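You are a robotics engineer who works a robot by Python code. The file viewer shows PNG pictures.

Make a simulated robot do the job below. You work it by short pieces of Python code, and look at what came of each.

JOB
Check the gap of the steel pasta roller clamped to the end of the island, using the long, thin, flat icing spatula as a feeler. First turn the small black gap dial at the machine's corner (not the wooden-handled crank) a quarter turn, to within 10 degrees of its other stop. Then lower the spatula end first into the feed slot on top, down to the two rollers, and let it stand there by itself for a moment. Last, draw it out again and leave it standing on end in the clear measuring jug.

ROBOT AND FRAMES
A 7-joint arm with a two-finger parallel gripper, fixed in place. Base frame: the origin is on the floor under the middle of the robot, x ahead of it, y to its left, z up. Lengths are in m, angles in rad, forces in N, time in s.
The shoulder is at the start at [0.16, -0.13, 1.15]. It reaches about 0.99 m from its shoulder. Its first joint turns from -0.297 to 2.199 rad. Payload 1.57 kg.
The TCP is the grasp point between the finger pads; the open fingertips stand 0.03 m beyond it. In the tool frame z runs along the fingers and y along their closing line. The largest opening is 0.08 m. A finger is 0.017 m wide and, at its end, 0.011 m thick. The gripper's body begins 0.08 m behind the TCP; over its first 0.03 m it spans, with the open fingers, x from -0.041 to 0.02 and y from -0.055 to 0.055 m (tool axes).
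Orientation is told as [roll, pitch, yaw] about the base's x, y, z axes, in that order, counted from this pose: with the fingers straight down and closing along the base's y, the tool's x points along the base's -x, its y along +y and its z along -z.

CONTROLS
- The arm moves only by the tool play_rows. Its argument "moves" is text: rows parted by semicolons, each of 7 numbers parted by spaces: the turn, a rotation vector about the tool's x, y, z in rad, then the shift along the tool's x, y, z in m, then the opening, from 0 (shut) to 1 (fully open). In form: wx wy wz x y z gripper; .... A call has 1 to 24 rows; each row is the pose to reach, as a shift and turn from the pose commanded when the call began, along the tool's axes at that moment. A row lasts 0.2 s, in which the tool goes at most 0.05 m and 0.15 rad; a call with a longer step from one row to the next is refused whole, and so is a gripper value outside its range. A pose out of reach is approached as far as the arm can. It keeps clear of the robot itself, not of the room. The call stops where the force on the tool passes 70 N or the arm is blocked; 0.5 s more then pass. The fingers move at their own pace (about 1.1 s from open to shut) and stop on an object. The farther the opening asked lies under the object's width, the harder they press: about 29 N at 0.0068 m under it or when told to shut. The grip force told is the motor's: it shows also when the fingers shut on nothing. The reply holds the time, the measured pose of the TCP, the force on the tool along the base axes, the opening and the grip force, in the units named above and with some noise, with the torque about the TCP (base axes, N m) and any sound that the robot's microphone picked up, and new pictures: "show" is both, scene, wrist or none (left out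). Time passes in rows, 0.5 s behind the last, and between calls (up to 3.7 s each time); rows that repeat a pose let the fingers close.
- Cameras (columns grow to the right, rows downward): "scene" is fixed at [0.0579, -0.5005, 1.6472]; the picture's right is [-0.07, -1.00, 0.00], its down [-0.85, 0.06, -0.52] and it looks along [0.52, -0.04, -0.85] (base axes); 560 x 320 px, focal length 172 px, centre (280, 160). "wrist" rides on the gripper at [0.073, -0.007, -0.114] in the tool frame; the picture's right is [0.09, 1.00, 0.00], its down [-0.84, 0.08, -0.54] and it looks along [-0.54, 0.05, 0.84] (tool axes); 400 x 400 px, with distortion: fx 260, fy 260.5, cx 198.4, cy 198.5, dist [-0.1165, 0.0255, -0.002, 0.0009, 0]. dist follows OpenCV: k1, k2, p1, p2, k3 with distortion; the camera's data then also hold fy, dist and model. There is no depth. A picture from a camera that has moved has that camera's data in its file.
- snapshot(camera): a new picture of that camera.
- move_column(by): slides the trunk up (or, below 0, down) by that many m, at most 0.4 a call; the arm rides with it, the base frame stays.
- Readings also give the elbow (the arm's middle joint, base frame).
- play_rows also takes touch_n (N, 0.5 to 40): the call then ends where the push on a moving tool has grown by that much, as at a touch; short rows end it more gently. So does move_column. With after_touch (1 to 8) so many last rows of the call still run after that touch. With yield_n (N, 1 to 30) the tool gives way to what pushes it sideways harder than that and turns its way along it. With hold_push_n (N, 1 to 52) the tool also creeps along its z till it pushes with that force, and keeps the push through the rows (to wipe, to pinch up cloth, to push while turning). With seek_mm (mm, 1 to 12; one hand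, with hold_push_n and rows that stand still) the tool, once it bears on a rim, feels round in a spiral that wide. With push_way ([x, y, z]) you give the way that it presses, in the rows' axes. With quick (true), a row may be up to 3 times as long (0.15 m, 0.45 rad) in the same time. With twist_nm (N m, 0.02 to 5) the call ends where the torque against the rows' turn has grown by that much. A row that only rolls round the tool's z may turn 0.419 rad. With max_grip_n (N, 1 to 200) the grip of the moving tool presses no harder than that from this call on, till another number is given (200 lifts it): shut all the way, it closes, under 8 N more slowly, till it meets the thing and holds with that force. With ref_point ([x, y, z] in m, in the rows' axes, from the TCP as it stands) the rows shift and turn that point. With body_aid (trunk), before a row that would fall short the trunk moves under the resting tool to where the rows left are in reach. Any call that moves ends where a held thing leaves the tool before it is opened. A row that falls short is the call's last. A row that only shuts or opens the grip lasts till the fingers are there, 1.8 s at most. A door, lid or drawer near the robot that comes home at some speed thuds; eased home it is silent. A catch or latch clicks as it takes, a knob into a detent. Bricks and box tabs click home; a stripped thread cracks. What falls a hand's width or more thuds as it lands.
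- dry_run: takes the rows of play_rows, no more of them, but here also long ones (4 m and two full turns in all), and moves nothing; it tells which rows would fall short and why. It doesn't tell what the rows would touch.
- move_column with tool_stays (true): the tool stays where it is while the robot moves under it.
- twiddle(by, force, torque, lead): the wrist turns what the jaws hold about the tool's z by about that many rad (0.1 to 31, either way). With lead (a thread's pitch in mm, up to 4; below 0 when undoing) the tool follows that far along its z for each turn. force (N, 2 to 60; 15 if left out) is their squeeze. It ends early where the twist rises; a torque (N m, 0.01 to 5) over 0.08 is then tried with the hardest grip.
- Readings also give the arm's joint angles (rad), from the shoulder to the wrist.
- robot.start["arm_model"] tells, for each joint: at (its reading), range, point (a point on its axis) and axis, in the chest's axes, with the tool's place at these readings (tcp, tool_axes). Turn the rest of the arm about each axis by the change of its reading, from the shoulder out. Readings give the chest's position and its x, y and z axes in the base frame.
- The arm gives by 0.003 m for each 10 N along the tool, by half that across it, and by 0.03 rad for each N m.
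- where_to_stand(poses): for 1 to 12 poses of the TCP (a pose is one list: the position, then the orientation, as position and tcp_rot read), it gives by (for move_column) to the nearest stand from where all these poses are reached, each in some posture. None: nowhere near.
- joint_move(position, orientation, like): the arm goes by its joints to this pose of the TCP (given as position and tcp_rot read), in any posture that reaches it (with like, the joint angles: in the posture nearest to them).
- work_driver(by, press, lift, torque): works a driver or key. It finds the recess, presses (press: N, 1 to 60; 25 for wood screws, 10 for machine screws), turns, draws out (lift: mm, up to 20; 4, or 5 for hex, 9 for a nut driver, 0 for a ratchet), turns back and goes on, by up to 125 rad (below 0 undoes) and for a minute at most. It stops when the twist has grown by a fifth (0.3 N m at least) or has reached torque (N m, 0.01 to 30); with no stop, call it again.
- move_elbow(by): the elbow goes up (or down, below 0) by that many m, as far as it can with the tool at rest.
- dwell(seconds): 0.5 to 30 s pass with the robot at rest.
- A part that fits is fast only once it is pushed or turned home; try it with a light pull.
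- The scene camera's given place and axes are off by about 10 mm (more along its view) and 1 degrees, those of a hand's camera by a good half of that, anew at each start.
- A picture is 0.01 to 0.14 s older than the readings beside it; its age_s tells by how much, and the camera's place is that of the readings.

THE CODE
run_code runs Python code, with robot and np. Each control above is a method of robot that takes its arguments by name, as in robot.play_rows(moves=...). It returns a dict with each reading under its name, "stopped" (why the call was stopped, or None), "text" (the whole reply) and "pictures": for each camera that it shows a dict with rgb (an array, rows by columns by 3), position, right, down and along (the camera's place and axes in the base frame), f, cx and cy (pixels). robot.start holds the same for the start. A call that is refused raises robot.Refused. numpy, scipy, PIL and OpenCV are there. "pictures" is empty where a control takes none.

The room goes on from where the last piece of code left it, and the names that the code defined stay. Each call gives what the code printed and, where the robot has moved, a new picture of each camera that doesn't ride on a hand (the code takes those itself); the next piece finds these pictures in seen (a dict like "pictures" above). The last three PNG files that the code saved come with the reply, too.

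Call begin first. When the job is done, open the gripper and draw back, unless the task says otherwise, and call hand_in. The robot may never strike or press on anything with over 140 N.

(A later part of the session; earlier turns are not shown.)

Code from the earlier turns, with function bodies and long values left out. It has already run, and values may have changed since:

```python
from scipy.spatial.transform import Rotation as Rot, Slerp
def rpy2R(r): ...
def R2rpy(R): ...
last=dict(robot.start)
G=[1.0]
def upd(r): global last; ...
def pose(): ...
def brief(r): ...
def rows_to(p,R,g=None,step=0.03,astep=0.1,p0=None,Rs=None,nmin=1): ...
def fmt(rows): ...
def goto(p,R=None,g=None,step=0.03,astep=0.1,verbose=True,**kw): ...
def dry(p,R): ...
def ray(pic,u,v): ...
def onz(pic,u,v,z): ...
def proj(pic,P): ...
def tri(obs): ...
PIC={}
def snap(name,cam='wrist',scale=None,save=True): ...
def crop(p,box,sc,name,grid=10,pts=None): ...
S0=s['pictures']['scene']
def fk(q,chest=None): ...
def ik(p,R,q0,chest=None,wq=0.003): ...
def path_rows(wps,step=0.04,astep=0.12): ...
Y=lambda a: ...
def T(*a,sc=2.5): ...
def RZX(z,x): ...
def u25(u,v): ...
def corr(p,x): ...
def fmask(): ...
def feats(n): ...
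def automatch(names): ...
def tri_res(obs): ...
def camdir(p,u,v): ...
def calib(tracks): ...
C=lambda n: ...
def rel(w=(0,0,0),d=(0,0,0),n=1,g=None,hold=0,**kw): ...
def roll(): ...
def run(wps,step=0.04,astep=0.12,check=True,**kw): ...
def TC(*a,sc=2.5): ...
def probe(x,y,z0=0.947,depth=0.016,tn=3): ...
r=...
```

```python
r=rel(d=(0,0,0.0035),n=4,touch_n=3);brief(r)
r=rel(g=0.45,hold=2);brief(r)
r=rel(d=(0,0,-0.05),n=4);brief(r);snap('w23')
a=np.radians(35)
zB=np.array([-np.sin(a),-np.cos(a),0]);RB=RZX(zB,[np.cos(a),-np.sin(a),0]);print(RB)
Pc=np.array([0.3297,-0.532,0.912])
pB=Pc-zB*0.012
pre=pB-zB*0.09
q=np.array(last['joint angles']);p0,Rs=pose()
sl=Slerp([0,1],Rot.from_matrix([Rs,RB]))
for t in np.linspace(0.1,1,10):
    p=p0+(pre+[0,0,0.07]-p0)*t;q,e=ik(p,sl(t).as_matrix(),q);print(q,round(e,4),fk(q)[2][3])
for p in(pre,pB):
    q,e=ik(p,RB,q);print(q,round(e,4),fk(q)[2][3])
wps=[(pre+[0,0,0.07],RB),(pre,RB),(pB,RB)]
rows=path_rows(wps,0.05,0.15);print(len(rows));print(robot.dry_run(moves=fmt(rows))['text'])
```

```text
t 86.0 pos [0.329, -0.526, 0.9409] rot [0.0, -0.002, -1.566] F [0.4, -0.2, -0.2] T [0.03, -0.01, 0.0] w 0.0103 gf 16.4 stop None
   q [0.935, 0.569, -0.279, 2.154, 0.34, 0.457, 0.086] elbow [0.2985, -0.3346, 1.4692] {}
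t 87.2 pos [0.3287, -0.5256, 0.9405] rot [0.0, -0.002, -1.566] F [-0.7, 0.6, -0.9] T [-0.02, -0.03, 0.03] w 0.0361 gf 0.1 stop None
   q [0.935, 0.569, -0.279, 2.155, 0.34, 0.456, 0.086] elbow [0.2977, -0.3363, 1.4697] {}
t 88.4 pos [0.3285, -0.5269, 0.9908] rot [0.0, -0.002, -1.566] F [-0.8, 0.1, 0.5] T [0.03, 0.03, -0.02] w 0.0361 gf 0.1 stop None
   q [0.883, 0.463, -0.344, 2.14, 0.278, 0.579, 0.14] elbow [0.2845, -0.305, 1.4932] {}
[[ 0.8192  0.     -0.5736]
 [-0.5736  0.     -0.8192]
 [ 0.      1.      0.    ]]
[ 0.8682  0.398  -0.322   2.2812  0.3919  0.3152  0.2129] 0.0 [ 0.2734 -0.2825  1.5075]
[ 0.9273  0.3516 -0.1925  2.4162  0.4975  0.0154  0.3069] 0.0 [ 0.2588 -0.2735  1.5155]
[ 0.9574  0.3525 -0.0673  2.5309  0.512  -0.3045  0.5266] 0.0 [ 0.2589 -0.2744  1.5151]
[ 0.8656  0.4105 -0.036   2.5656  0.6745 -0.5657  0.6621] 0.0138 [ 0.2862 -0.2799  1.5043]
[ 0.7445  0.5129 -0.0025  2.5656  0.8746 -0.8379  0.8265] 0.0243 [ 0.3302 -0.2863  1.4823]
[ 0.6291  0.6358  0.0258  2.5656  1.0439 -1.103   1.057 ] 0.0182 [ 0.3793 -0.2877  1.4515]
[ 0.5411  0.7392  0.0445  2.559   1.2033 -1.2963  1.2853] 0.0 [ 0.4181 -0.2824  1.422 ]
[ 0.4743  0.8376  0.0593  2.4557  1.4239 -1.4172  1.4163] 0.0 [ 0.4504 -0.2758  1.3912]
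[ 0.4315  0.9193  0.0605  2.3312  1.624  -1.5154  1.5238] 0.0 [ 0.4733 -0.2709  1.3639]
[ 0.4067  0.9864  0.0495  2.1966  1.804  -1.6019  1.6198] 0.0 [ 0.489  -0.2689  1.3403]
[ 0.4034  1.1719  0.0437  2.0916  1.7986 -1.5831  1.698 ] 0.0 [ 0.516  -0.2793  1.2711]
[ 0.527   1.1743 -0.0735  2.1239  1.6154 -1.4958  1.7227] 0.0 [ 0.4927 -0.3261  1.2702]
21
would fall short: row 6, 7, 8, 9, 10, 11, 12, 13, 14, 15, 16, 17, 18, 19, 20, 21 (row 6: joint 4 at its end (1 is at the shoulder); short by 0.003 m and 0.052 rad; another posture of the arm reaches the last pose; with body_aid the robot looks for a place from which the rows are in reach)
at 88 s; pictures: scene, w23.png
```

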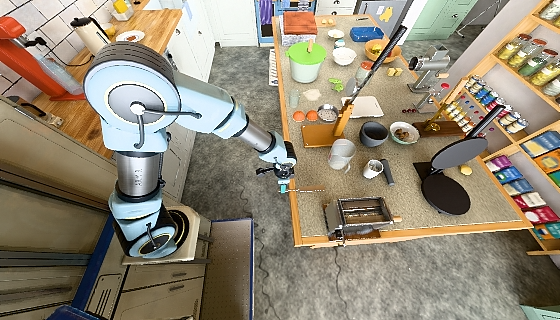

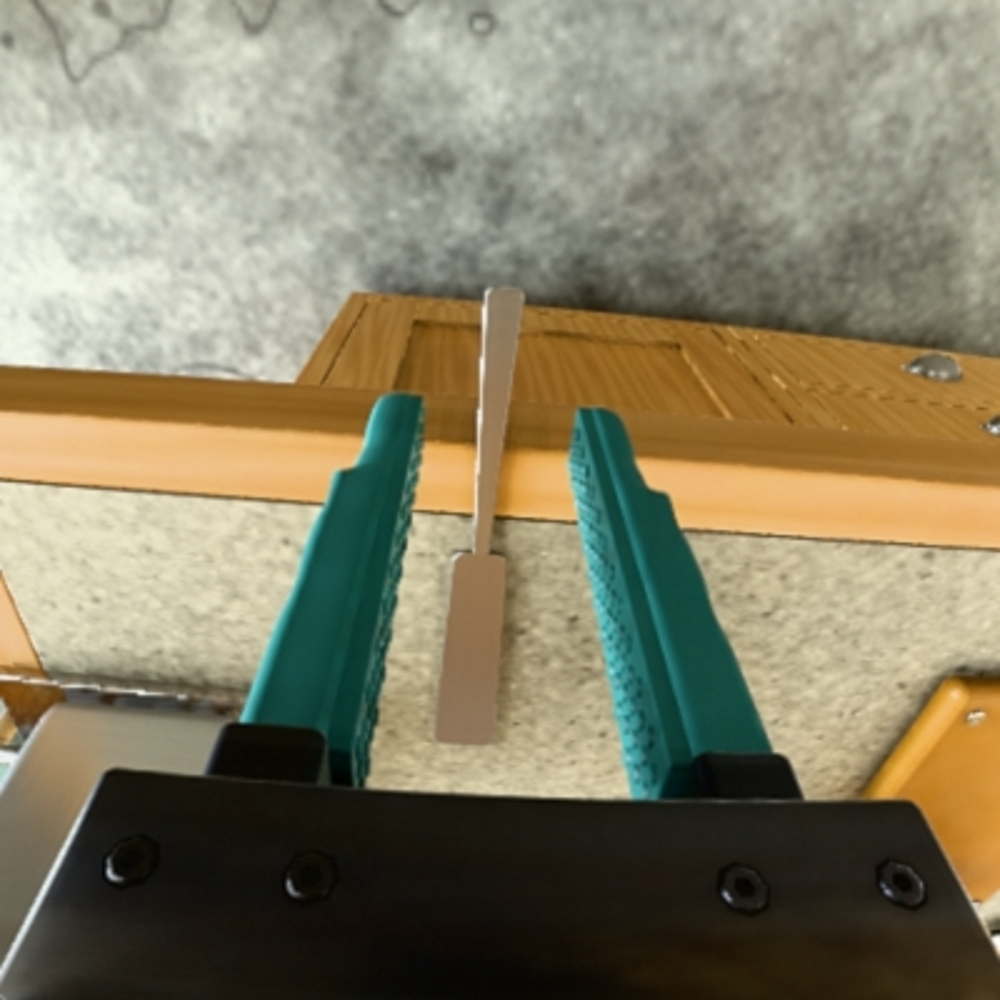

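```python
def sim(wps,n=6):
    q=np.array(last['joint angles']);pa,Ra=pose()
    for p,R in wps:
        p=np.array(p);sl=Slerp([0,1],Rot.from_matrix([Ra,R]))
        for t in np.linspace(1/n,1,n):
            q,e=ik(pa+(p-pa)*t,sl(t).as_matrix(),q);k=fk(q)[2];print(np.round(q,2),round(e,4),'elb',np.round(k[3],2),'wr',np.round(k[5],2))
        pa,Ra=p,R;print()
print([onz(C('w23'),*u25(u,v),0.912) for u,v in[(504,289),(479,554),(466,743)]])
wps=[([0.43,-0.53,1.02],Y(-90)),([0.43,-0.50,0.98],RB),(pre,RB)]
sim(wps,4)
rows=path_rows(wps+[(pB,RB)],0.06,0.17);print(len(rows));print(robot.dry_run(moves=fmt(rows))['text'])
```

```text
[array([ 0.3293, -0.5066,  0.912 ]), array([ 0.3296, -0.6053,  0.912 ]), array([ 0.332 , -0.7207,  0.912 ])]
[ 0.83  0.47 -0.35  2.1   0.27  0.61  0.2 ] 0.0 elb [ 0.3  -0.3   1.49] wr [ 0.35 -0.53  1.22]
[ 0.78  0.48 -0.35  2.05  0.26  0.65  0.26] 0.0 elb [ 0.31 -0.29  1.49] wr [ 0.38 -0.53  1.23]
[ 0.74  0.49 -0.35  2.    0.26  0.69  0.32] 0.0 elb [ 0.31 -0.29  1.49] wr [ 0.4  -0.53  1.24]
[ 0.7   0.5  -0.35  1.95  0.25  0.73  0.37] 0.0 elb [ 0.32 -0.29  1.49] wr [ 0.43 -0.53  1.24]

[ 0.42  0.43 -0.54  2.28  0.48  0.07  0.65] 0.0001 elb [ 0.33 -0.23  1.5 ] wr [ 0.4  -0.43  1.21]
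[ 0.2   0.58 -0.53  2.44  0.85 -0.56  0.98] 0.0 elb [ 0.4  -0.2   1.47] wr [ 0.42 -0.34  1.14]
[ 0.06  0.86 -0.48  2.32  1.42 -0.93  1.24] 0.0 elb [ 0.49 -0.17  1.39] wr [ 0.48 -0.3   1.05]
[ 0.08  1.08 -0.42  2.02  1.94 -1.25  1.37] 0.0 elb [ 0.53 -0.17  1.31] wr [ 0.56 -0.32  0.98]

[ 0.06  1.11 -0.41  2.04  1.96 -1.24  1.42] 0.0 elb [ 0.54 -0.17  1.3 ] wr [ 0.55 -0.3   0.96]
[ 0.05  1.15 -0.39  2.06  1.97 -1.23  1.47] 0.0 elb [ 0.54 -0.16  1.28] wr [ 0.54 -0.29  0.95]
[ 0.04  1.19 -0.37  2.08  1.99 -1.22  1.52] 0.0 elb [ 0.55 -0.16  1.27] wr [ 0.53 -0.28  0.93]
[ 0.03  1.23 -0.35  2.09  2.01 -1.21  1.57] 0.0 elb [ 0.55 -0.15  1.25] wr [ 0.52 -0.26  0.91]

21
every row is in reach
at 88 s; pictures: scene
```

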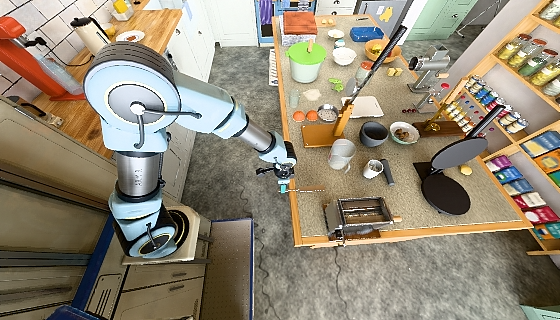

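```python
run(wps,0.03,0.09);snap('w24')
```

```text
Traceback (most recent call last):
  File "code27", line 2, in <module>
    run(wps,0.03,0.09);snap('w24')
    ~~~^^^^^^^^^^^^^^^
  File "code19", line 8, in run
    assert len(rows)<=24,len(rows)
           ^^^^^^^^^^^^^
AssertionError: 28
at 90 s; pictures: scene
```

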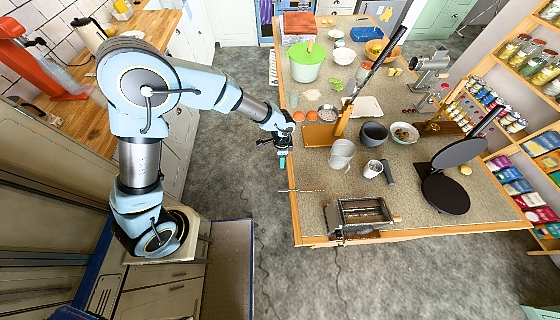

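```python
run(wps[1:],0.03,0.115);snap('w24')
```

```text
t 95.6 pos [0.3899, -0.4488, 0.9137] rot [1.57, -0.002, 2.528] F [-0.6, -1.1, 0.5] T [0.03, 0.03, 0.0] w 0.0361 gf 0.1 stop None
   q [-0.077, 1.264, -0.454, 2.094, 2.087, -1.105, 1.508] elbow [0.5523, -0.1173, 1.2385] {}
at 96 s; pictures: scene, w24.png
```

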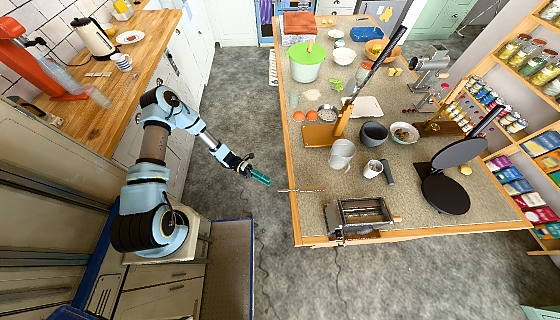

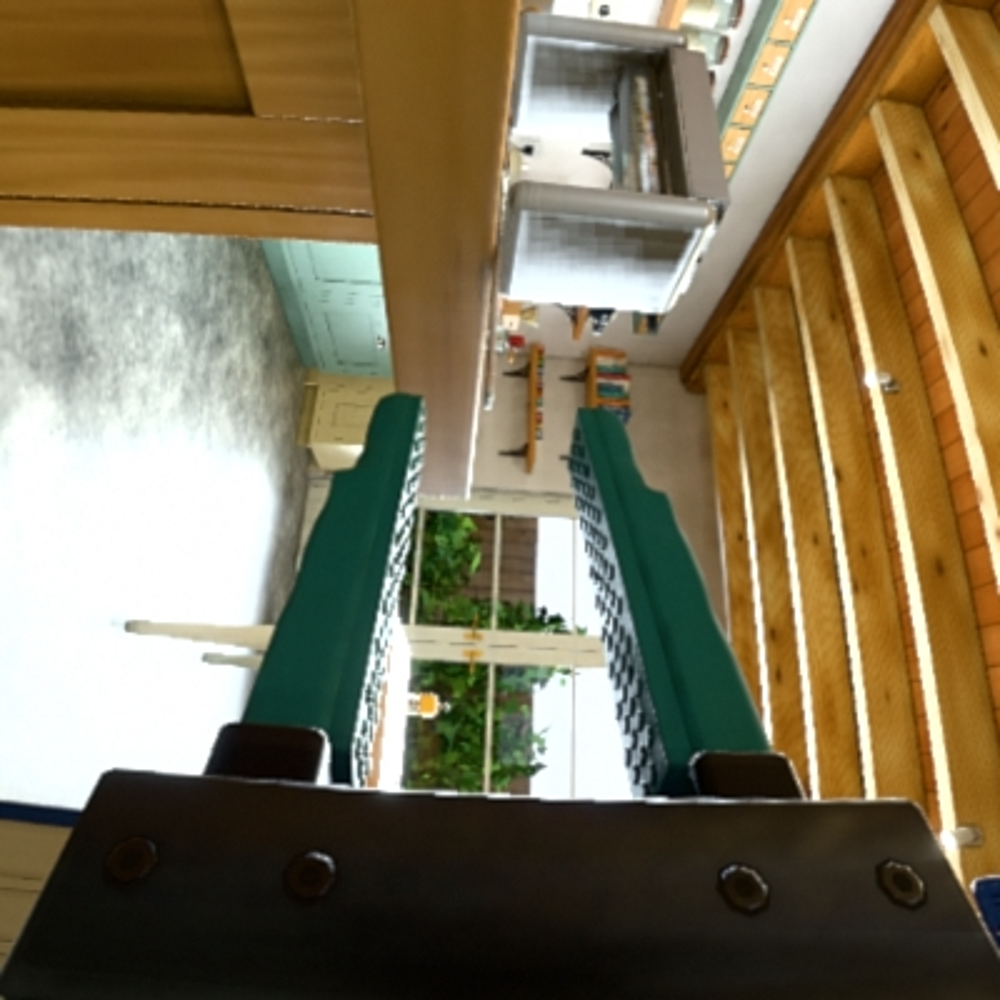

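```python
goto(pB-zB*0.04,RB,step=0.015)
snap('w25');crop(PIC['w25'],(140,40,260,220),6,'a',pts=[[0.3293,-0.5066,0.912],[0.3296,-0.562,0.912],[0.3296,-0.6053,0.912]])
goto(pB,RB,step=0.005,touch_n=4)
snap('w26');crop(PIC['w26'],(140,40,260,240),5,'b',pts=[[0.3293,-0.5066,0.912],[0.3296,-0.562,0.912],[0.3296,-0.6053,0.912]])
```

```text
t 97.0 pos [0.3593, -0.4886, 0.9113] rot [1.568, -0.003, 2.527] F [-0.4, 0.2, 0.0] T [0.02, 0.0, 0.0] w 0.0361 gf 0.1 stop None
   q [-0.016, 1.3, -0.517, 2.121, 1.986, -1.019, 1.569] elbow [0.5587, -0.1434, 1.2247] {}
t 99.5 pos [0.3366, -0.524, 0.9105] rot [1.575, 0.002, 2.529] F [0.7, 0.1, -0.1] T [0.02, -0.02, -0.02] w 0.0361 gf 0.0 stop None
   q [0.028, 1.337, -0.585, 2.128, 1.909, -0.951, 1.614] elbow [0.5586, -0.1627, 1.2085] {}
at 99 s; pictures: scene, a.png, w26.png, b.png
```

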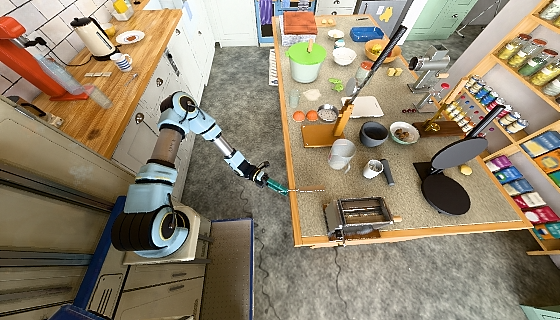

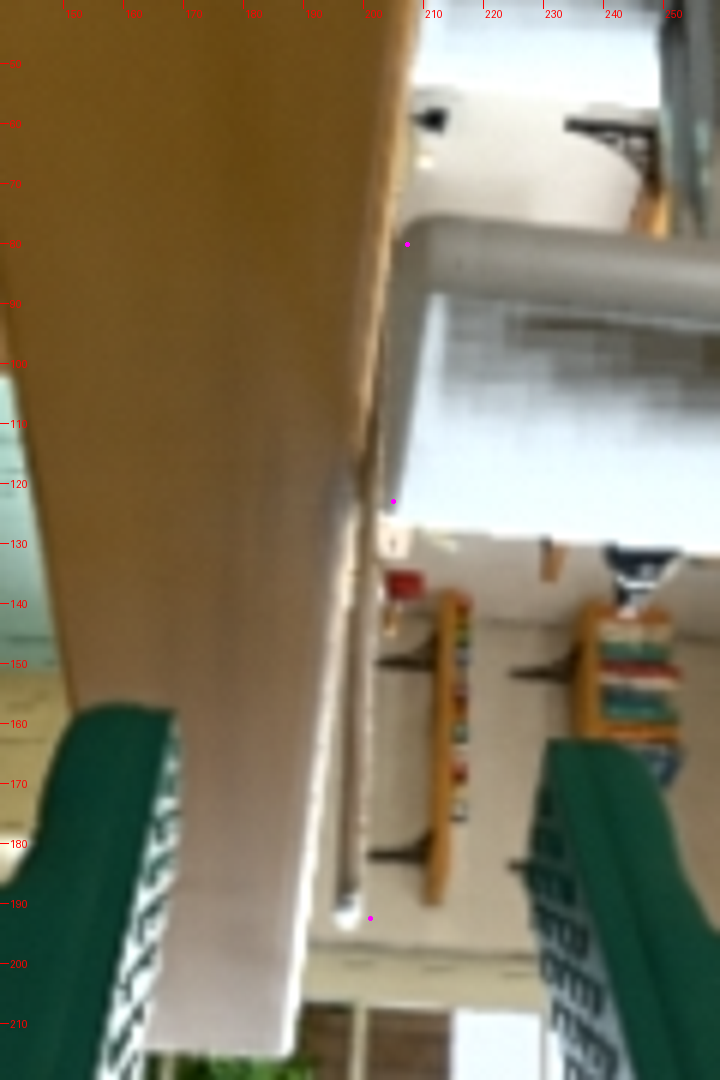

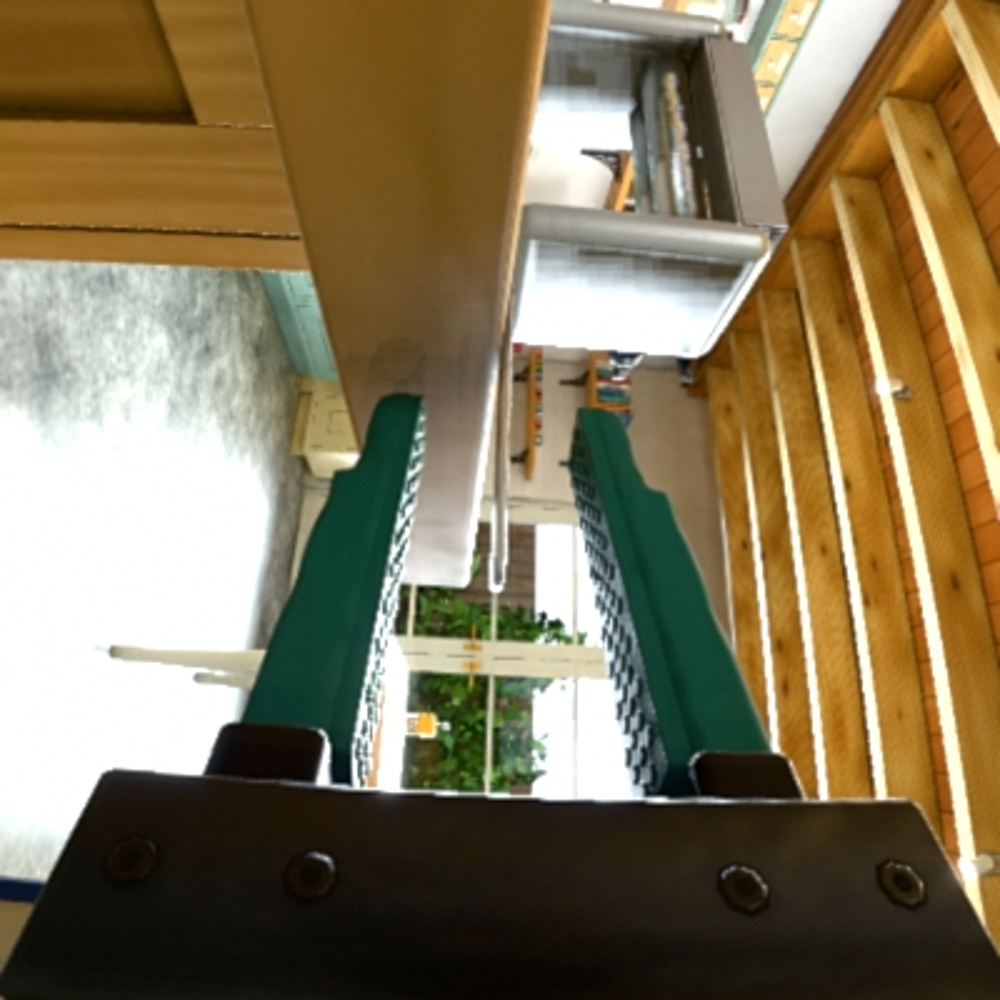

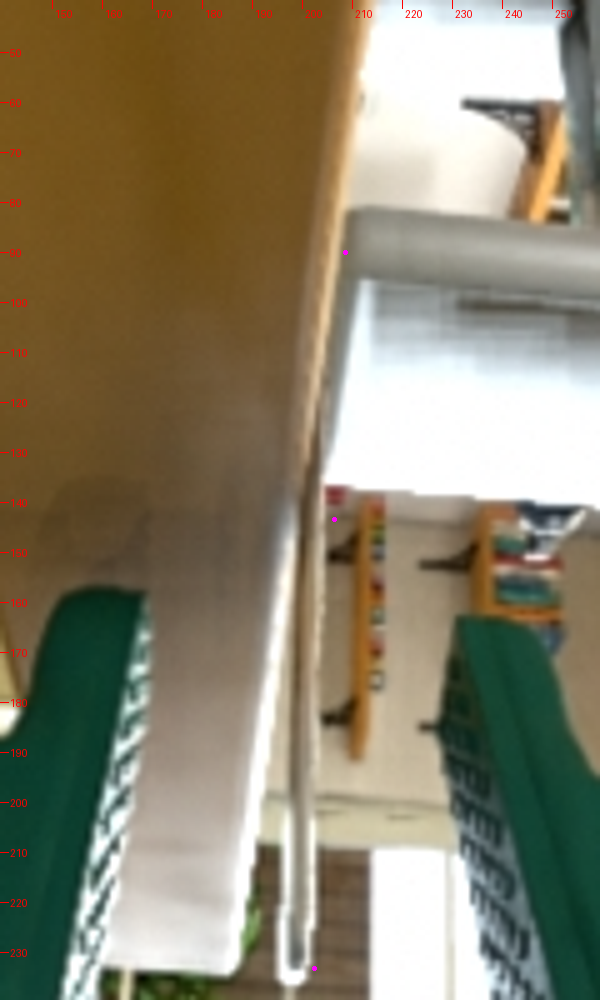

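```python
rel(d=(0,0.0008,0),n=1)
rows=[[0]*6+[g] for g in (0.35,0.25,0.18,0.12,0.08,0.04,0,0,0,0)]
G[0]=0;r=upd(robot.play_rows(moves=fmt(rows),max_grip_n=200));brief(r)
snap('w27')
gp,gR=pose()
r=rel(d=(0,0.02,0),n=5);brief(r)
r=upd(robot.dwell(seconds=1));print(r['text'])
snap('w28')
```

```text
t 107.9 pos [0.3363, -0.5228, 0.9119] rot [1.571, 0.008, 2.537] F [0.1, 0.3, 0.8] T [0.02, -0.02, -0.01] w 0.0039 gf 4.3 stop None
   q [0.023, 1.332, -0.588, 2.138, 1.895, -0.944, 1.628] elbow [0.559, -0.1603, 1.211] {}
t 109.3 pos [0.3355, -0.5232, 0.9321] rot [1.571, 0.008, 2.537] F [0.5, 0.6, -0.1] T [0.03, 0.01, -0.03] w 0.0039 gf 5.0 stop None
   q [0.014, 1.285, -0.609, 2.173, 1.878, -0.941, 1.616] elbow [0.5551, -0.1555, 1.2289] {}
time: 110.3
position: [0.3355, -0.5231, 0.932]
tcp_rot: [1.571, 0.008, 2.537]
ft_force: [0.1, -0.7, -0.3]
mean force: [-0.09, 0.25, -0.47]
torque: [0.06, 0.02, -0.05]
grip_width: 0.0039
grip_force: 4.5
joint angles: [0.014, 1.285, -0.609, 2.173, 1.878, -0.942, 1.616]
elbow: [0.5551, -0.1555, 1.2289]
trunk travel left (down, up): [-0.726, 0.064]
chest position: [0.1607, -0.001, 1.1464]
chest axes: [[1.0, 0.0, -0.0006], [0.0, 1.0, 0.0], [0.0006, 0.0, 1.0]]
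at 110 s; pictures: scene, w27.png, w28.png
```

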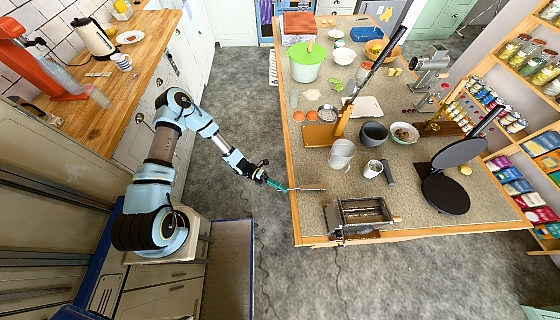

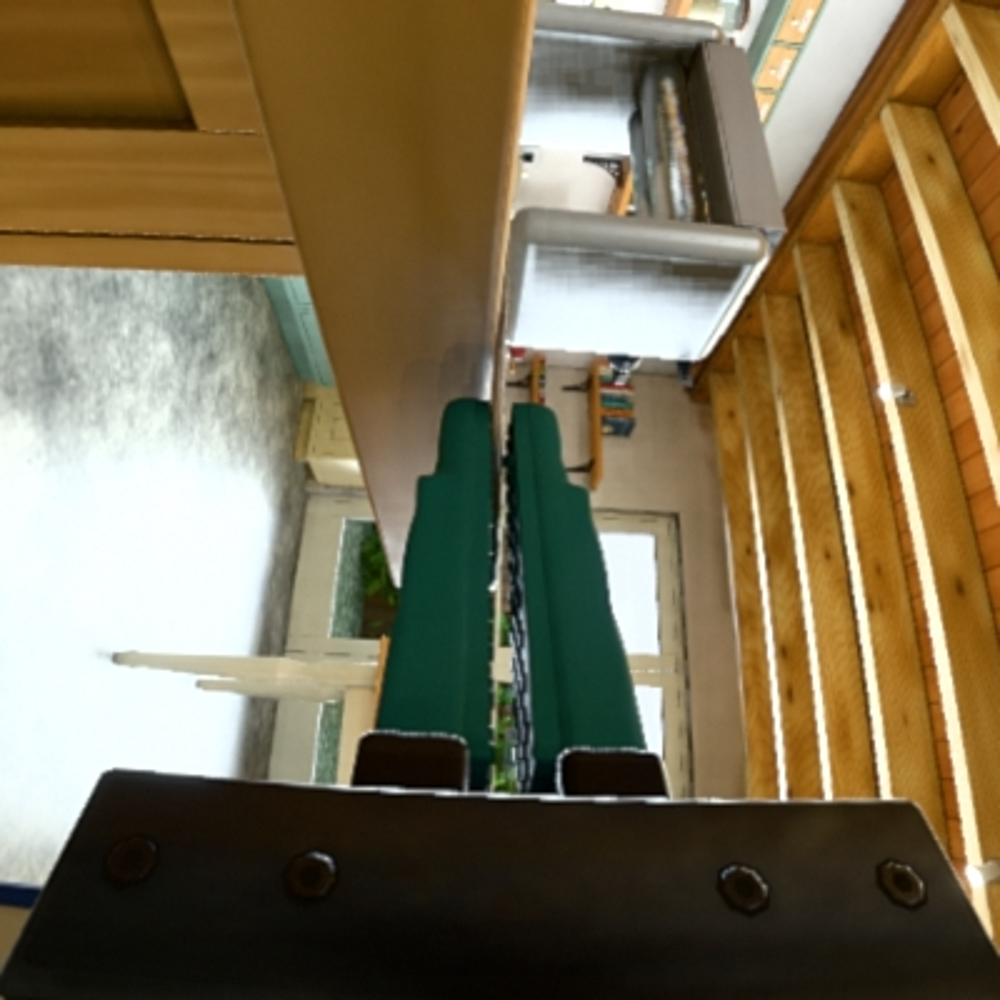

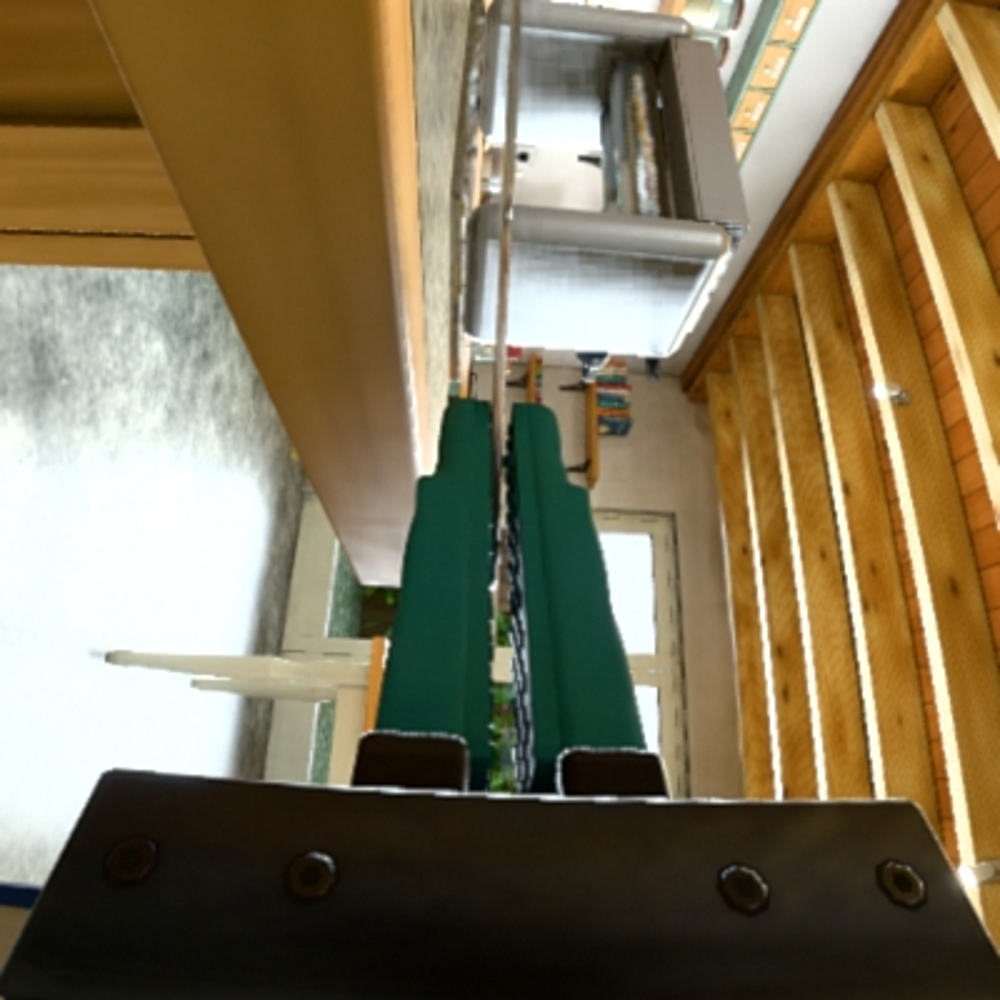

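```python
r=rel(d=(0,-0.0195,0),n=6);brief(r)
r=rel(g=0,hold=3);brief(r)
if r['grip_force']<15:
    r=rel(g=0.2,hold=2);brief(r)
    r=rel(g=0,hold=4);brief(r)
```

```text
t 111.8 pos [0.3371, -0.5214, 0.9115] rot [1.571, 0.008, 2.537] F [0.0, -0.1, -0.4] T [0.04, -0.05, 0.01] w 0.0039 gf 4.4 stop None
   q [0.024, 1.33, -0.585, 2.14, 1.895, -0.948, 1.632] elbow [0.5595, -0.1616, 1.2135] {}
t 112.7 pos [0.3371, -0.5214, 0.9117] rot [1.571, 0.008, 2.537] F [-0.2, -0.7, -0.5] T [0.01, 0.04, 0.01] w 0.0039 gf 4.7 stop None
   q [0.024, 1.33, -0.585, 2.14, 1.894, -0.946, 1.632] elbow [0.5583, -0.1614, 1.2138] {}
t 113.7 pos [0.3369, -0.5205, 0.9128] rot [1.571, 0.008, 2.537] F [0.0, -0.6, 0.2] T [0.02, -0.02, 0.02] w 0.0159 gf 0.1 stop None
   q [0.023, 1.328, -0.585, 2.14, 1.895, -0.948, 1.628] elbow [0.5583, -0.1614, 1.2138] {}
t 115.3 pos [0.3353, -0.5217, 0.9123] rot [1.571, 0.005, 2.539] F [-0.8, 0.6, -0.2] T [0.02, 0.02, -0.05] w 0.0031 gf 28.6 stop None
   q [0.024, 1.33, -0.585, 2.14, 1.894, -0.948, 1.63] elbow [0.5589, -0.1628, 1.2142] {}
at 115 s; pictures: scene
```

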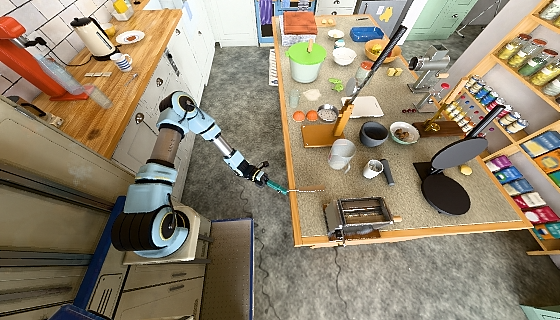

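```python
gp,gR=pose()
tipW=np.array([0.332,-0.7255,gp[2]]);endW=np.array([0.3293,-0.5066,gp[2]])
TIP=gR.T@(tipW-gp);END=gR.T@(endW-gp);TIP[1]=0;END[1]=0
AX=(TIP-END)/np.linalg.norm(TIP-END);print(TIP,END,AX,np.degrees(np.arctan2(AX[0],AX[2])))
r=rel(d=(0,0.05,0),n=6);brief(r);snap('w29',save=False)
def Rspat(axis,normal):
    A=RZX(axis,normal);B=RZX(AX,[0,1,0]);return A@B.T
RI=Rspat([0,0,-1],[1,0,0]);print(RI)
pI=np.array([0.1846,-0.79,1.085])-RI@TIP;print(pI)
wps=[([0.38,-0.54,1.12],RB),([0.38,-0.62,1.26],Rot.from_rotvec(0.5*Rot.from_matrix(RI@RB.T).as_rotvec()).as_matrix()@RB),([0.28,-0.72,1.30],RI),(pI,RI)]
sim(wps,4)
rows=path_rows(wps,0.06,0.2);print(len(rows));print(robot.dry_run(moves=fmt(rows))['text'])
```

```text
[0.1128 0.     0.1698] [-0.0135  0.     -0.009 ] [0.5769 0.     0.8168] 35.23237149328453
t 117.2 pos [0.3362, -0.5228, 0.9628] rot [1.571, 0.005, 2.539] F [-0.2, 0.4, -0.3] T [0.06, -0.02, -0.01] w 0.0031 gf 28.7 stop None
   q [0.002, 1.211, -0.637, 2.217, 1.852, -0.948, 1.587] elbow [0.5483, -0.1542, 1.259] {}
[[ 0.      1.      0.    ]
 [ 0.8168  0.     -0.5769]
 [-0.5769  0.     -0.8168]]
[ 0.1846 -0.7842  1.2887]
[-0.02  1.11 -0.68  2.23  1.84 -0.97  1.5 ] 0.0 elb [ 0.53 -0.15  1.3 ] wr [ 0.48 -0.34  1.  ]
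[-0.04  1.01 -0.72  2.24  1.84 -1.    1.4 ] 0.0 elb [ 0.52 -0.14  1.34] wr [ 0.49 -0.35  1.04]
[-0.06  0.91 -0.76  2.23  1.84 -1.03  1.29] 0.0 elb [ 0.5  -0.14  1.37] wr [ 0.5  -0.35  1.08]
[-0.08  0.82 -0.8   2.2   1.83 -1.07  1.18] 0.0 elb [ 0.48 -0.13  1.4 ] wr [ 0.51 -0.36  1.12]

[-0.1   0.68 -0.87  2.27  1.61 -0.99  1.01] 0.0 elb [ 0.44 -0.13  1.44] wr [ 0.48 -0.36  1.17]
[-0.11  0.51 -0.94  2.3   1.41 -0.9   0.76] 0.0 elb [ 0.38 -0.14  1.49] wr [ 0.45 -0.37  1.22]
[-0.12  0.33 -1.01  2.28  1.31 -0.78  0.42] 0.0 elb [ 0.31 -0.15  1.52] wr [ 0.43 -0.39  1.28]
[-0.11  0.17 -1.05  2.19  1.39 -0.63 -0.07] 0.0001 elb [ 0.25 -0.15  1.54] wr [ 0.4  -0.41  1.34]

[-0.02  0.1  -1.08  2.12  1.59 -0.43 -0.61] 0.0001 elb [ 0.22 -0.16  1.55] wr [ 0.36 -0.45  1.38]
[ 0.29  0.09 -0.89  2.    2.26 -0.34 -1.56] 0.0003 elb [ 0.21 -0.18  1.55] wr [ 0.33 -0.49  1.42]
[ 0.73  0.13 -0.56  1.83  2.86 -0.48 -2.43] 0.0002 elb [ 0.21 -0.2   1.54] wr [ 0.3  -0.54  1.45]
[ 1.45  0.2   0.16  1.62  2.86 -0.74 -2.72] 0.0002 elb [ 0.18 -0.25  1.53] wr [ 0.28 -0.59  1.48]

[ 1.58  0.23  0.26  1.59  2.86 -0.74 -2.77] 0.0 elb [ 0.17 -0.26  1.53] wr [ 0.26 -0.61  1.48]
[ 1.68  0.27  0.33  1.56  2.86 -0.74 -2.82] 0.0 elb [ 0.16 -0.27  1.53] wr [ 0.23 -0.62  1.48]
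[ 1.76  0.31  0.38  1.52  2.86 -0.74 -2.86] 0.0 elb [ 0.14 -0.29  1.52] wr [ 0.21 -0.64  1.48]
[ 1.83  0.35  0.41  1.47  2.86 -0.75 -2.91] 0.0 elb [ 0.13 -0.3   1.51] wr [ 0.18 -0.65  1.47]

17
every row is in reach
at 117 s; pictures: scene
```

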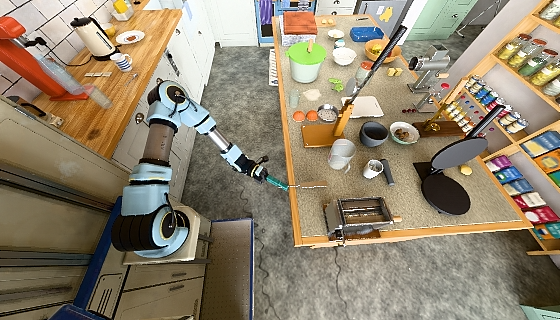

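```python
def sim(wps,n=6):
    q=np.array(last['joint angles']);pa,Ra=pose()
    for p,R in wps:
        p=np.array(p);sl=Slerp([0,1],Rot.from_matrix([Ra,R]))
        for i,t in enumerate(np.linspace(1/n/3,1,n*3)):
            pp=pa+(p-pa)*t;RR=sl(t).as_matrix()
            q,e=ik(pp,RR,q);k=fk(q)[2]
            if i%3==2:print(np.round(q,2),round(e,4),'elb',np.round(k[3],2),'tip',np.round(pp+RR@TIP,2))
        pa,Ra=p,R;print()
wps=[([0.42,-0.53,1.08],RB),([0.42,-0.56,1.15],Y(-90)),([0.30,-0.66,1.28],Y(-90)),([0.26,-0.74,1.30],RI),(pI,RI)]
sim(wps,5)
rows=path_rows(wps,0.07,0.22);print(len(rows));print(robot.dry_run(moves=fmt(rows))['text'])
```

```text
[-0.01  1.14 -0.65  2.21  1.87 -0.98  1.5 ] 0.0 elb [ 0.54 -0.15  1.29] tip [ 0.35 -0.73  0.99]
[-0.03  1.08 -0.67  2.19  1.89 -1.01  1.42] 0.0 elb [ 0.53 -0.15  1.31] tip [ 0.37 -0.73  1.01]
[-0.04  1.02 -0.68  2.16  1.9  -1.05  1.33] 0.0 elb [ 0.52 -0.14  1.33] tip [ 0.38 -0.73  1.03]
[-0.05  0.97 -0.69  2.13  1.92 -1.08  1.25] 0.0 elb [ 0.51 -0.14  1.35] tip [ 0.4  -0.73  1.06]
[-0.06  0.92 -0.7   2.1   1.93 -1.12  1.17] 0.0 elb [ 0.5  -0.14  1.37] tip [ 0.42 -0.73  1.08]

[-0.08  0.68 -0.74  2.31  1.53 -0.88  1.02] 0.0 elb [ 0.44 -0.13  1.44] tip [ 0.47 -0.72  1.02]
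[-0.04  0.4  -0.81  2.39  1.24 -0.59  0.66] 0.0 elb [ 0.34 -0.15  1.51] tip [ 0.51 -0.67  0.97]
[ 0.18  0.2  -0.73  2.29  1.86 -0.25 -0.54] 0.0002 elb [ 0.26 -0.18  1.54] tip [ 0.51 -0.59  0.94]
[ 1.18  0.19  0.23  2.05  2.86 -0.57 -1.99] 0.0002 elb [ 0.21 -0.23  1.54] tip [ 0.48 -0.51  0.95]
[ 1.54  0.4   0.67  1.74  2.86 -1.1  -2.35] 0.0 elb [ 0.19 -0.32  1.51] tip [ 0.42 -0.45  0.98]

[ 1.62  0.4   0.71  1.68  2.86 -1.17 -2.41] 0.0 elb [ 0.18 -0.32  1.51] tip [ 0.4  -0.47  1.01]
[ 1.69  0.4   0.73  1.6   2.86 -1.24 -2.48] 0.0 elb [ 0.16 -0.32  1.51] tip [ 0.37 -0.49  1.03]
[ 1.73  0.41  0.73  1.52  2.86 -1.32 -2.54] 0.0 elb [ 0.16 -0.32  1.5 ] tip [ 0.35 -0.51  1.06]
[ 1.76  0.43  0.73  1.41  2.85 -1.41 -2.6 ] 0.0 elb [ 0.15 -0.33  1.5 ] tip [ 0.32 -0.53  1.08]
[ 1.78  0.46  0.72  1.3   2.84 -1.5  -2.66] 0.0 elb [ 0.14 -0.34  1.49] tip [ 0.3  -0.55  1.11]

[ 1.81  0.42  0.72  1.34  2.81 -1.37 -2.67] 0.0 elb [ 0.14 -0.32  1.5 ] tip [ 0.29 -0.58  1.1 ]
[ 1.84  0.38  0.71  1.4   2.78 -1.23 -2.67] 0.0 elb [ 0.14 -0.31  1.51] tip [ 0.28 -0.62  1.1 ]
[ 1.86  0.34  0.71  1.45  2.75 -1.09 -2.67] 0.0 elb [ 0.14 -0.3   1.52] tip [ 0.28 -0.66  1.09]
[ 1.88  0.31  0.69  1.51  2.71 -0.94 -2.66] 0.0 elb [ 0.14 -0.28  1.52] tip [ 0.27 -0.7   1.09]
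[ 1.89  0.29  0.67  1.57  2.66 -0.79 -2.62] 0.0 elb [ 0.14 -0.27  1.52] tip [ 0.26 -0.75  1.1 ]

[ 1.92  0.3   0.67  1.55  2.67 -0.78 -2.66] 0.0 elb [ 0.13 -0.28  1.52] tip [ 0.24 -0.75  1.09]
[ 1.94  0.32  0.67  1.54  2.68 -0.78 -2.69] 0.0 elb [ 0.13 -0.29  1.52] tip [ 0.23 -0.76  1.09]
[ 1.96  0.34  0.67  1.52  2.69 -0.78 -2.73] 0.0 elb [ 0.12 -0.29  1.52] tip [ 0.21 -0.77  1.09]
[ 1.98  0.36  0.67  1.49  2.69 -0.78 -2.76] 0.0 elb [ 0.11 -0.3   1.51] tip [ 0.2  -0.78  1.09]
[ 2.    0.39  0.67  1.47  2.7  -0.78 -2.79] 0.0 elb [ 0.11 -0.31  1.51] tip [ 0.18 -0.79  1.08]

23
every row is in reach
at 117 s; pictures: scene
```

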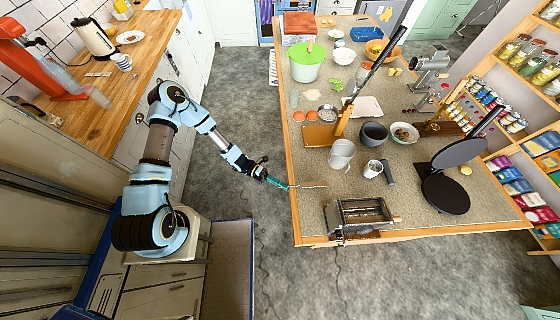

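```python
q=np.array(last['joint angles'])
W1=np.array([0.37,-0.52,1.17])
q1,e=ik(W1,RB,q);print(q1,e)
W3=np.array([0.28,-0.70,1.31])
q3,e=ik(W3,RI,np.array([1.0,0.2,-0.4,1.7,0.3,0.55,0]));print(q3,e)
for t in np.linspace(0,1,11):
    qq=q1+(q3-q1)*t;p,R,k=fk(qq);print(np.round(qq,2),'tcp',np.round(p,2),'tip',np.round(p+R@TIP,2),'elb',np.round(k[3],2))
```

```text
[-0.1643  0.671  -0.8605  2.262   1.8131 -1.1386  1.1061] 3.8788909516522225e-05
[ 0.8727  0.1669 -0.4983  1.6571 -0.0785  0.7379  0.2719] 4.387845077768287e-05
[-0.16  0.67 -0.86  2.26  1.81 -1.14  1.11] tcp [ 0.37 -0.52  1.17] tip [ 0.37 -0.72  1.17] elb [ 0.43 -0.12  1.45]
[-0.06  0.62 -0.82  2.2   1.62 -0.95  1.02] tcp [ 0.41 -0.57  1.16] tip [ 0.44 -0.77  1.13] elb [ 0.42 -0.14  1.46]
[ 0.04  0.57 -0.79  2.14  1.43 -0.76  0.94] tcp [ 0.44 -0.61  1.16] tip [ 0.51 -0.8   1.1 ] elb [ 0.4  -0.17  1.47]
[ 0.15  0.52 -0.75  2.08  1.25 -0.58  0.86] tcp [ 0.47 -0.65  1.16] tip [ 0.57 -0.8   1.08] elb [ 0.38 -0.19  1.48]
[ 0.25  0.47 -0.72  2.02  1.06 -0.39  0.77] tcp [ 0.49 -0.67  1.17] tip [ 0.61 -0.8   1.07] elb [ 0.36 -0.21  1.49]
[ 0.35  0.42 -0.68  1.96  0.87 -0.2   0.69] tcp [ 0.5  -0.69  1.19] tip [ 0.63 -0.78  1.07] elb [ 0.33 -0.22  1.5 ]
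[ 0.46  0.37 -0.64  1.9   0.68 -0.01  0.61] tcp [ 0.48 -0.7   1.21] tip [ 0.61 -0.76  1.07] elb [ 0.31 -0.23  1.51]
[ 0.56  0.32 -0.61  1.84  0.49  0.17  0.52] tcp [ 0.46 -0.7   1.23] tip [ 0.57 -0.75  1.06] elb [ 0.28 -0.23  1.52]
[ 0.67  0.27 -0.57  1.78  0.3   0.36  0.44] tcp [ 0.41 -0.71  1.25] tip [ 0.49 -0.74  1.07] elb [ 0.26 -0.23  1.53]
[ 0.77  0.22 -0.53  1.72  0.11  0.55  0.36] tcp [ 0.35 -0.71  1.28] tip [ 0.4  -0.72  1.08] elb [ 0.23 -0.23  1.53]
[ 0.87  0.17 -0.5   1.66 -0.08  0.74  0.27] tcp [ 0.28 -0.7   1.31] tip [ 0.28 -0.71  1.11] elb [ 0.21 -0.22  1.54]
at 117 s; pictures: none, as the robot has not moved
```

```python
qa=np.array([-0.1,0.62,-0.45,2.2,1.7,-1.0,1.0])
qb=np.array([-0.05,0.25,-0.3,1.85,0.3,0.6,0.3])
def jshow(qs,n=6):
    for a,b in zip(qs[:-1],qs[1:]):
        for t in np.linspace(0,1,n+1)[1:]:
            qq=a+(b-a)*t;p,R,k=fk(qq);print(np.round(qq,2),'tcp',np.round(p,2),'tip',np.round(p+R@TIP,2),'elb',np.round(k[3],2))
        print()
jshow([q1,qa,qb],7)
print('left counter edge',onz(S0,110,157,0.91),onz(S0,181,12,0.91))
print('press', TC(('w13',552,150),('w3',1000,625),('w1',965,600)), TC(('w13',651,95),('w1',940,730)))
```

```text
[-0.16  0.66 -0.8   2.25  1.8  -1.12  1.09] tcp [ 0.39 -0.52  1.15] tip [ 0.4  -0.72  1.14] elb [ 0.43 -0.12  1.45]
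[-0.15  0.66 -0.74  2.24  1.78 -1.1   1.08] tcp [ 0.41 -0.51  1.14] tip [ 0.43 -0.71  1.12] elb [ 0.43 -0.12  1.45]
[-0.14  0.65 -0.68  2.24  1.76 -1.08  1.06] tcp [ 0.44 -0.5   1.13] tip [ 0.47 -0.7   1.09] elb [ 0.43 -0.12  1.45]
[-0.13  0.64 -0.63  2.23  1.75 -1.06  1.05] tcp [ 0.46 -0.49  1.11] tip [ 0.5  -0.69  1.07] elb [ 0.43 -0.12  1.45]
[-0.12  0.63 -0.57  2.22  1.73 -1.04  1.03] tcp [ 0.48 -0.48  1.1 ] tip [ 0.54 -0.67  1.05] elb [ 0.43 -0.12  1.45]
[-0.11  0.63 -0.51  2.21  1.72 -1.02  1.02] tcp [ 0.5  -0.47  1.09] tip [ 0.57 -0.65  1.02] elb [ 0.42 -0.12  1.45]
[-0.1   0.62 -0.45  2.2   1.7  -1.    1.  ] tcp [ 0.52 -0.45  1.07] tip [ 0.61 -0.63  1.  ] elb [ 0.42 -0.12  1.45]

[-0.09  0.57 -0.43  2.15  1.5  -0.77  0.9 ] tcp [ 0.61 -0.44  1.07] tip [ 0.74 -0.57  0.98] elb [ 0.41 -0.12  1.47]
[-0.09  0.51 -0.41  2.1   1.3  -0.54  0.8 ] tcp [ 0.68 -0.41  1.08] tip [ 0.84 -0.47  0.97] elb [ 0.39 -0.13  1.48]
[-0.08  0.46 -0.39  2.05  1.1  -0.31  0.7 ] tcp [ 0.73 -0.36  1.1 ] tip [ 0.89 -0.37  0.97] elb [ 0.37 -0.13  1.49]
[-0.07  0.41 -0.36  2.    0.9  -0.09  0.6 ] tcp [ 0.76 -0.31  1.12] tip [ 0.9  -0.27  0.98] elb [ 0.35 -0.13  1.5 ]
[-0.06  0.36 -0.34  1.95  0.7   0.14  0.5 ] tcp [ 0.76 -0.27  1.14] tip [ 0.86 -0.19  0.98] elb [ 0.34 -0.13  1.51]
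[-0.06  0.3  -0.32  1.9   0.5   0.37  0.4 ] tcp [ 0.75 -0.24  1.16] tip [ 0.8  -0.15  0.99] elb [ 0.32 -0.13  1.52]
[-0.05  0.25 -0.3   1.85  0.3   0.6   0.3 ] tcp [ 0.72 -0.23  1.19] tip [ 0.72 -0.15  1.  ] elb [ 0.3  -0.14  1.53]

left counter edge [0.5873 0.3283 0.91  ] [2.4305 0.3963 0.91  ]
press (array([ 0.6197, -0.7548,  1.0813]), [array([-1.7,  0.9]), array([5.8, 1.2]), array([-4.6,  1.4])]) (array([ 0.6267, -0.8404,  1.1356]), [array([-2.7,  1.8]), array([-0.8,  3.8])])
at 117 s; pictures: none, as the robot has not moved
```

```python
Rz=lambda a:Rot.from_euler('z',a,degrees=True).as_matrix()
W1=np.array([0.35,-0.52,1.17])
q1,e=ik(W1,RB,q);print(q1,e)
qa=np.array([0.30,0.30,-0.86,2.25,1.6,-0.95,0.9])
qb=np.array([0.85,0.08,-0.55,1.9,0.35,-0.1,0.4])
q3,e=ik(np.array([0.24,-0.72,1.32]),RI,np.array([1.0,0.2,-0.4,1.7,0.3,0.55,0]));print(q3,e)
jshow([q1,qa,qb,q3],6)
```

```text
[-0.1715  0.6618 -0.893   2.3139  1.7743 -1.1122  1.1478] 3.9599004967452175e-05
[ 0.968   0.1944 -0.5115  1.598   0.0291  0.762   0.1145] 2.5570261864652274e-05
[-0.09  0.6  -0.89  2.3   1.75 -1.09  1.11] tcp [ 0.33 -0.54  1.17] tip [ 0.32 -0.74  1.16] elb [ 0.41 -0.14  1.47]
[-0.01  0.54 -0.88  2.29  1.72 -1.06  1.07] tcp [ 0.31 -0.56  1.18] tip [ 0.29 -0.76  1.16] elb [ 0.39 -0.16  1.48]
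[ 0.06  0.48 -0.88  2.28  1.69 -1.03  1.02] tcp [ 0.28 -0.58  1.19] tip [ 0.26 -0.78  1.16] elb [ 0.37 -0.17  1.49]
[ 0.14  0.42 -0.87  2.27  1.66 -1.    0.98] tcp [ 0.26 -0.59  1.2 ] tip [ 0.23 -0.79  1.16] elb [ 0.34 -0.19  1.5 ]
[ 0.22  0.36 -0.87  2.26  1.63 -0.98  0.94] tcp [ 0.23 -0.61  1.21] tip [ 0.2  -0.8   1.17] elb [ 0.32 -0.2   1.51]
[ 0.3   0.3  -0.86  2.25  1.6  -0.95  0.9 ] tcp [ 0.2  -0.62  1.22] tip [ 0.16 -0.81  1.18] elb [ 0.29 -0.2   1.52]

[ 0.39  0.26 -0.81  2.19  1.39 -0.81  0.82] tcp [ 0.22 -0.66  1.24] tip [ 0.23 -0.86  1.19] elb [ 0.27 -0.21  1.53]
[ 0.48  0.23 -0.76  2.13  1.18 -0.67  0.73] tcp [ 0.25 -0.7   1.27] tip [ 0.3  -0.89  1.21] elb [ 0.25 -0.21  1.53]
[ 0.57  0.19 -0.7   2.08  0.98 -0.52  0.65] tcp [ 0.26 -0.73  1.3 ] tip [ 0.34 -0.9   1.23] elb [ 0.23 -0.21  1.54]
[ 0.67  0.15 -0.65  2.02  0.77 -0.38  0.57] tcp [ 0.28 -0.74  1.33] tip [ 0.37 -0.9   1.24] elb [ 0.22 -0.21  1.54]
[ 0.76  0.12 -0.6   1.96  0.56 -0.24  0.48] tcp [ 0.28 -0.75  1.35] tip [ 0.38 -0.89  1.24] elb [ 0.2  -0.2   1.54]
[ 0.85  0.08 -0.55  1.9   0.35 -0.1   0.4 ] tcp [ 0.27 -0.75  1.38] tip [ 0.36 -0.87  1.24] elb [ 0.19 -0.19  1.55]

[ 0.87  0.1  -0.54  1.85  0.3   0.04  0.35] tcp [ 0.27 -0.75  1.36] tip [ 0.35 -0.86  1.21] elb [ 0.19 -0.2   1.54]
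[ 0.89  0.12 -0.54  1.8   0.24  0.19  0.3 ] tcp [ 0.27 -0.75  1.35] tip [ 0.34 -0.84  1.18] elb [ 0.2  -0.21  1.54]
[ 0.91  0.14 -0.53  1.75  0.19  0.33  0.26] tcp [ 0.27 -0.74  1.34] tip [ 0.33 -0.81  1.16] elb [ 0.2  -0.21  1.54]
[ 0.93  0.16 -0.52  1.7   0.14  0.47  0.21] tcp [ 0.26 -0.74  1.33] tip [ 0.3  -0.79  1.14] elb [ 0.2  -0.22  1.54]
[ 0.95  0.18 -0.52  1.65  0.08  0.62  0.16] tcp [ 0.25 -0.73  1.33] tip [ 0.27 -0.76  1.12] elb [ 0.2  -0.23  1.54]
[ 0.97  0.19 -0.51  1.6   0.03  0.76  0.11] tcp [ 0.24 -0.72  1.32] tip [ 0.24 -0.73  1.12] elb [ 0.21 -0.23  1.54]
at 117 s; pictures: none, as the robot has not moved
```

```python
def jw(a,b,n): return [fk(a+(b-a)*t)[:2] for t in np.linspace(0,1,n+1)[1:]]
run([(W1,RB)]+jw(q1,qa,3),0.03,0.08)
snap('w30')
```

```text
t 120.7 pos [0.1953, -0.6144, 1.2212] rot [1.305, 0.035, 2.366] F [-0.6, -0.1, -0.6] T [0.07, -0.01, 0.01] w 0.0031 gf 28.5 stop None
   q [0.237, 0.335, -0.942, 2.257, 1.606, -0.913, 0.913] elbow [0.304, -0.1962, 1.5247] {}
at 121 s; pictures: scene, w30.png
```

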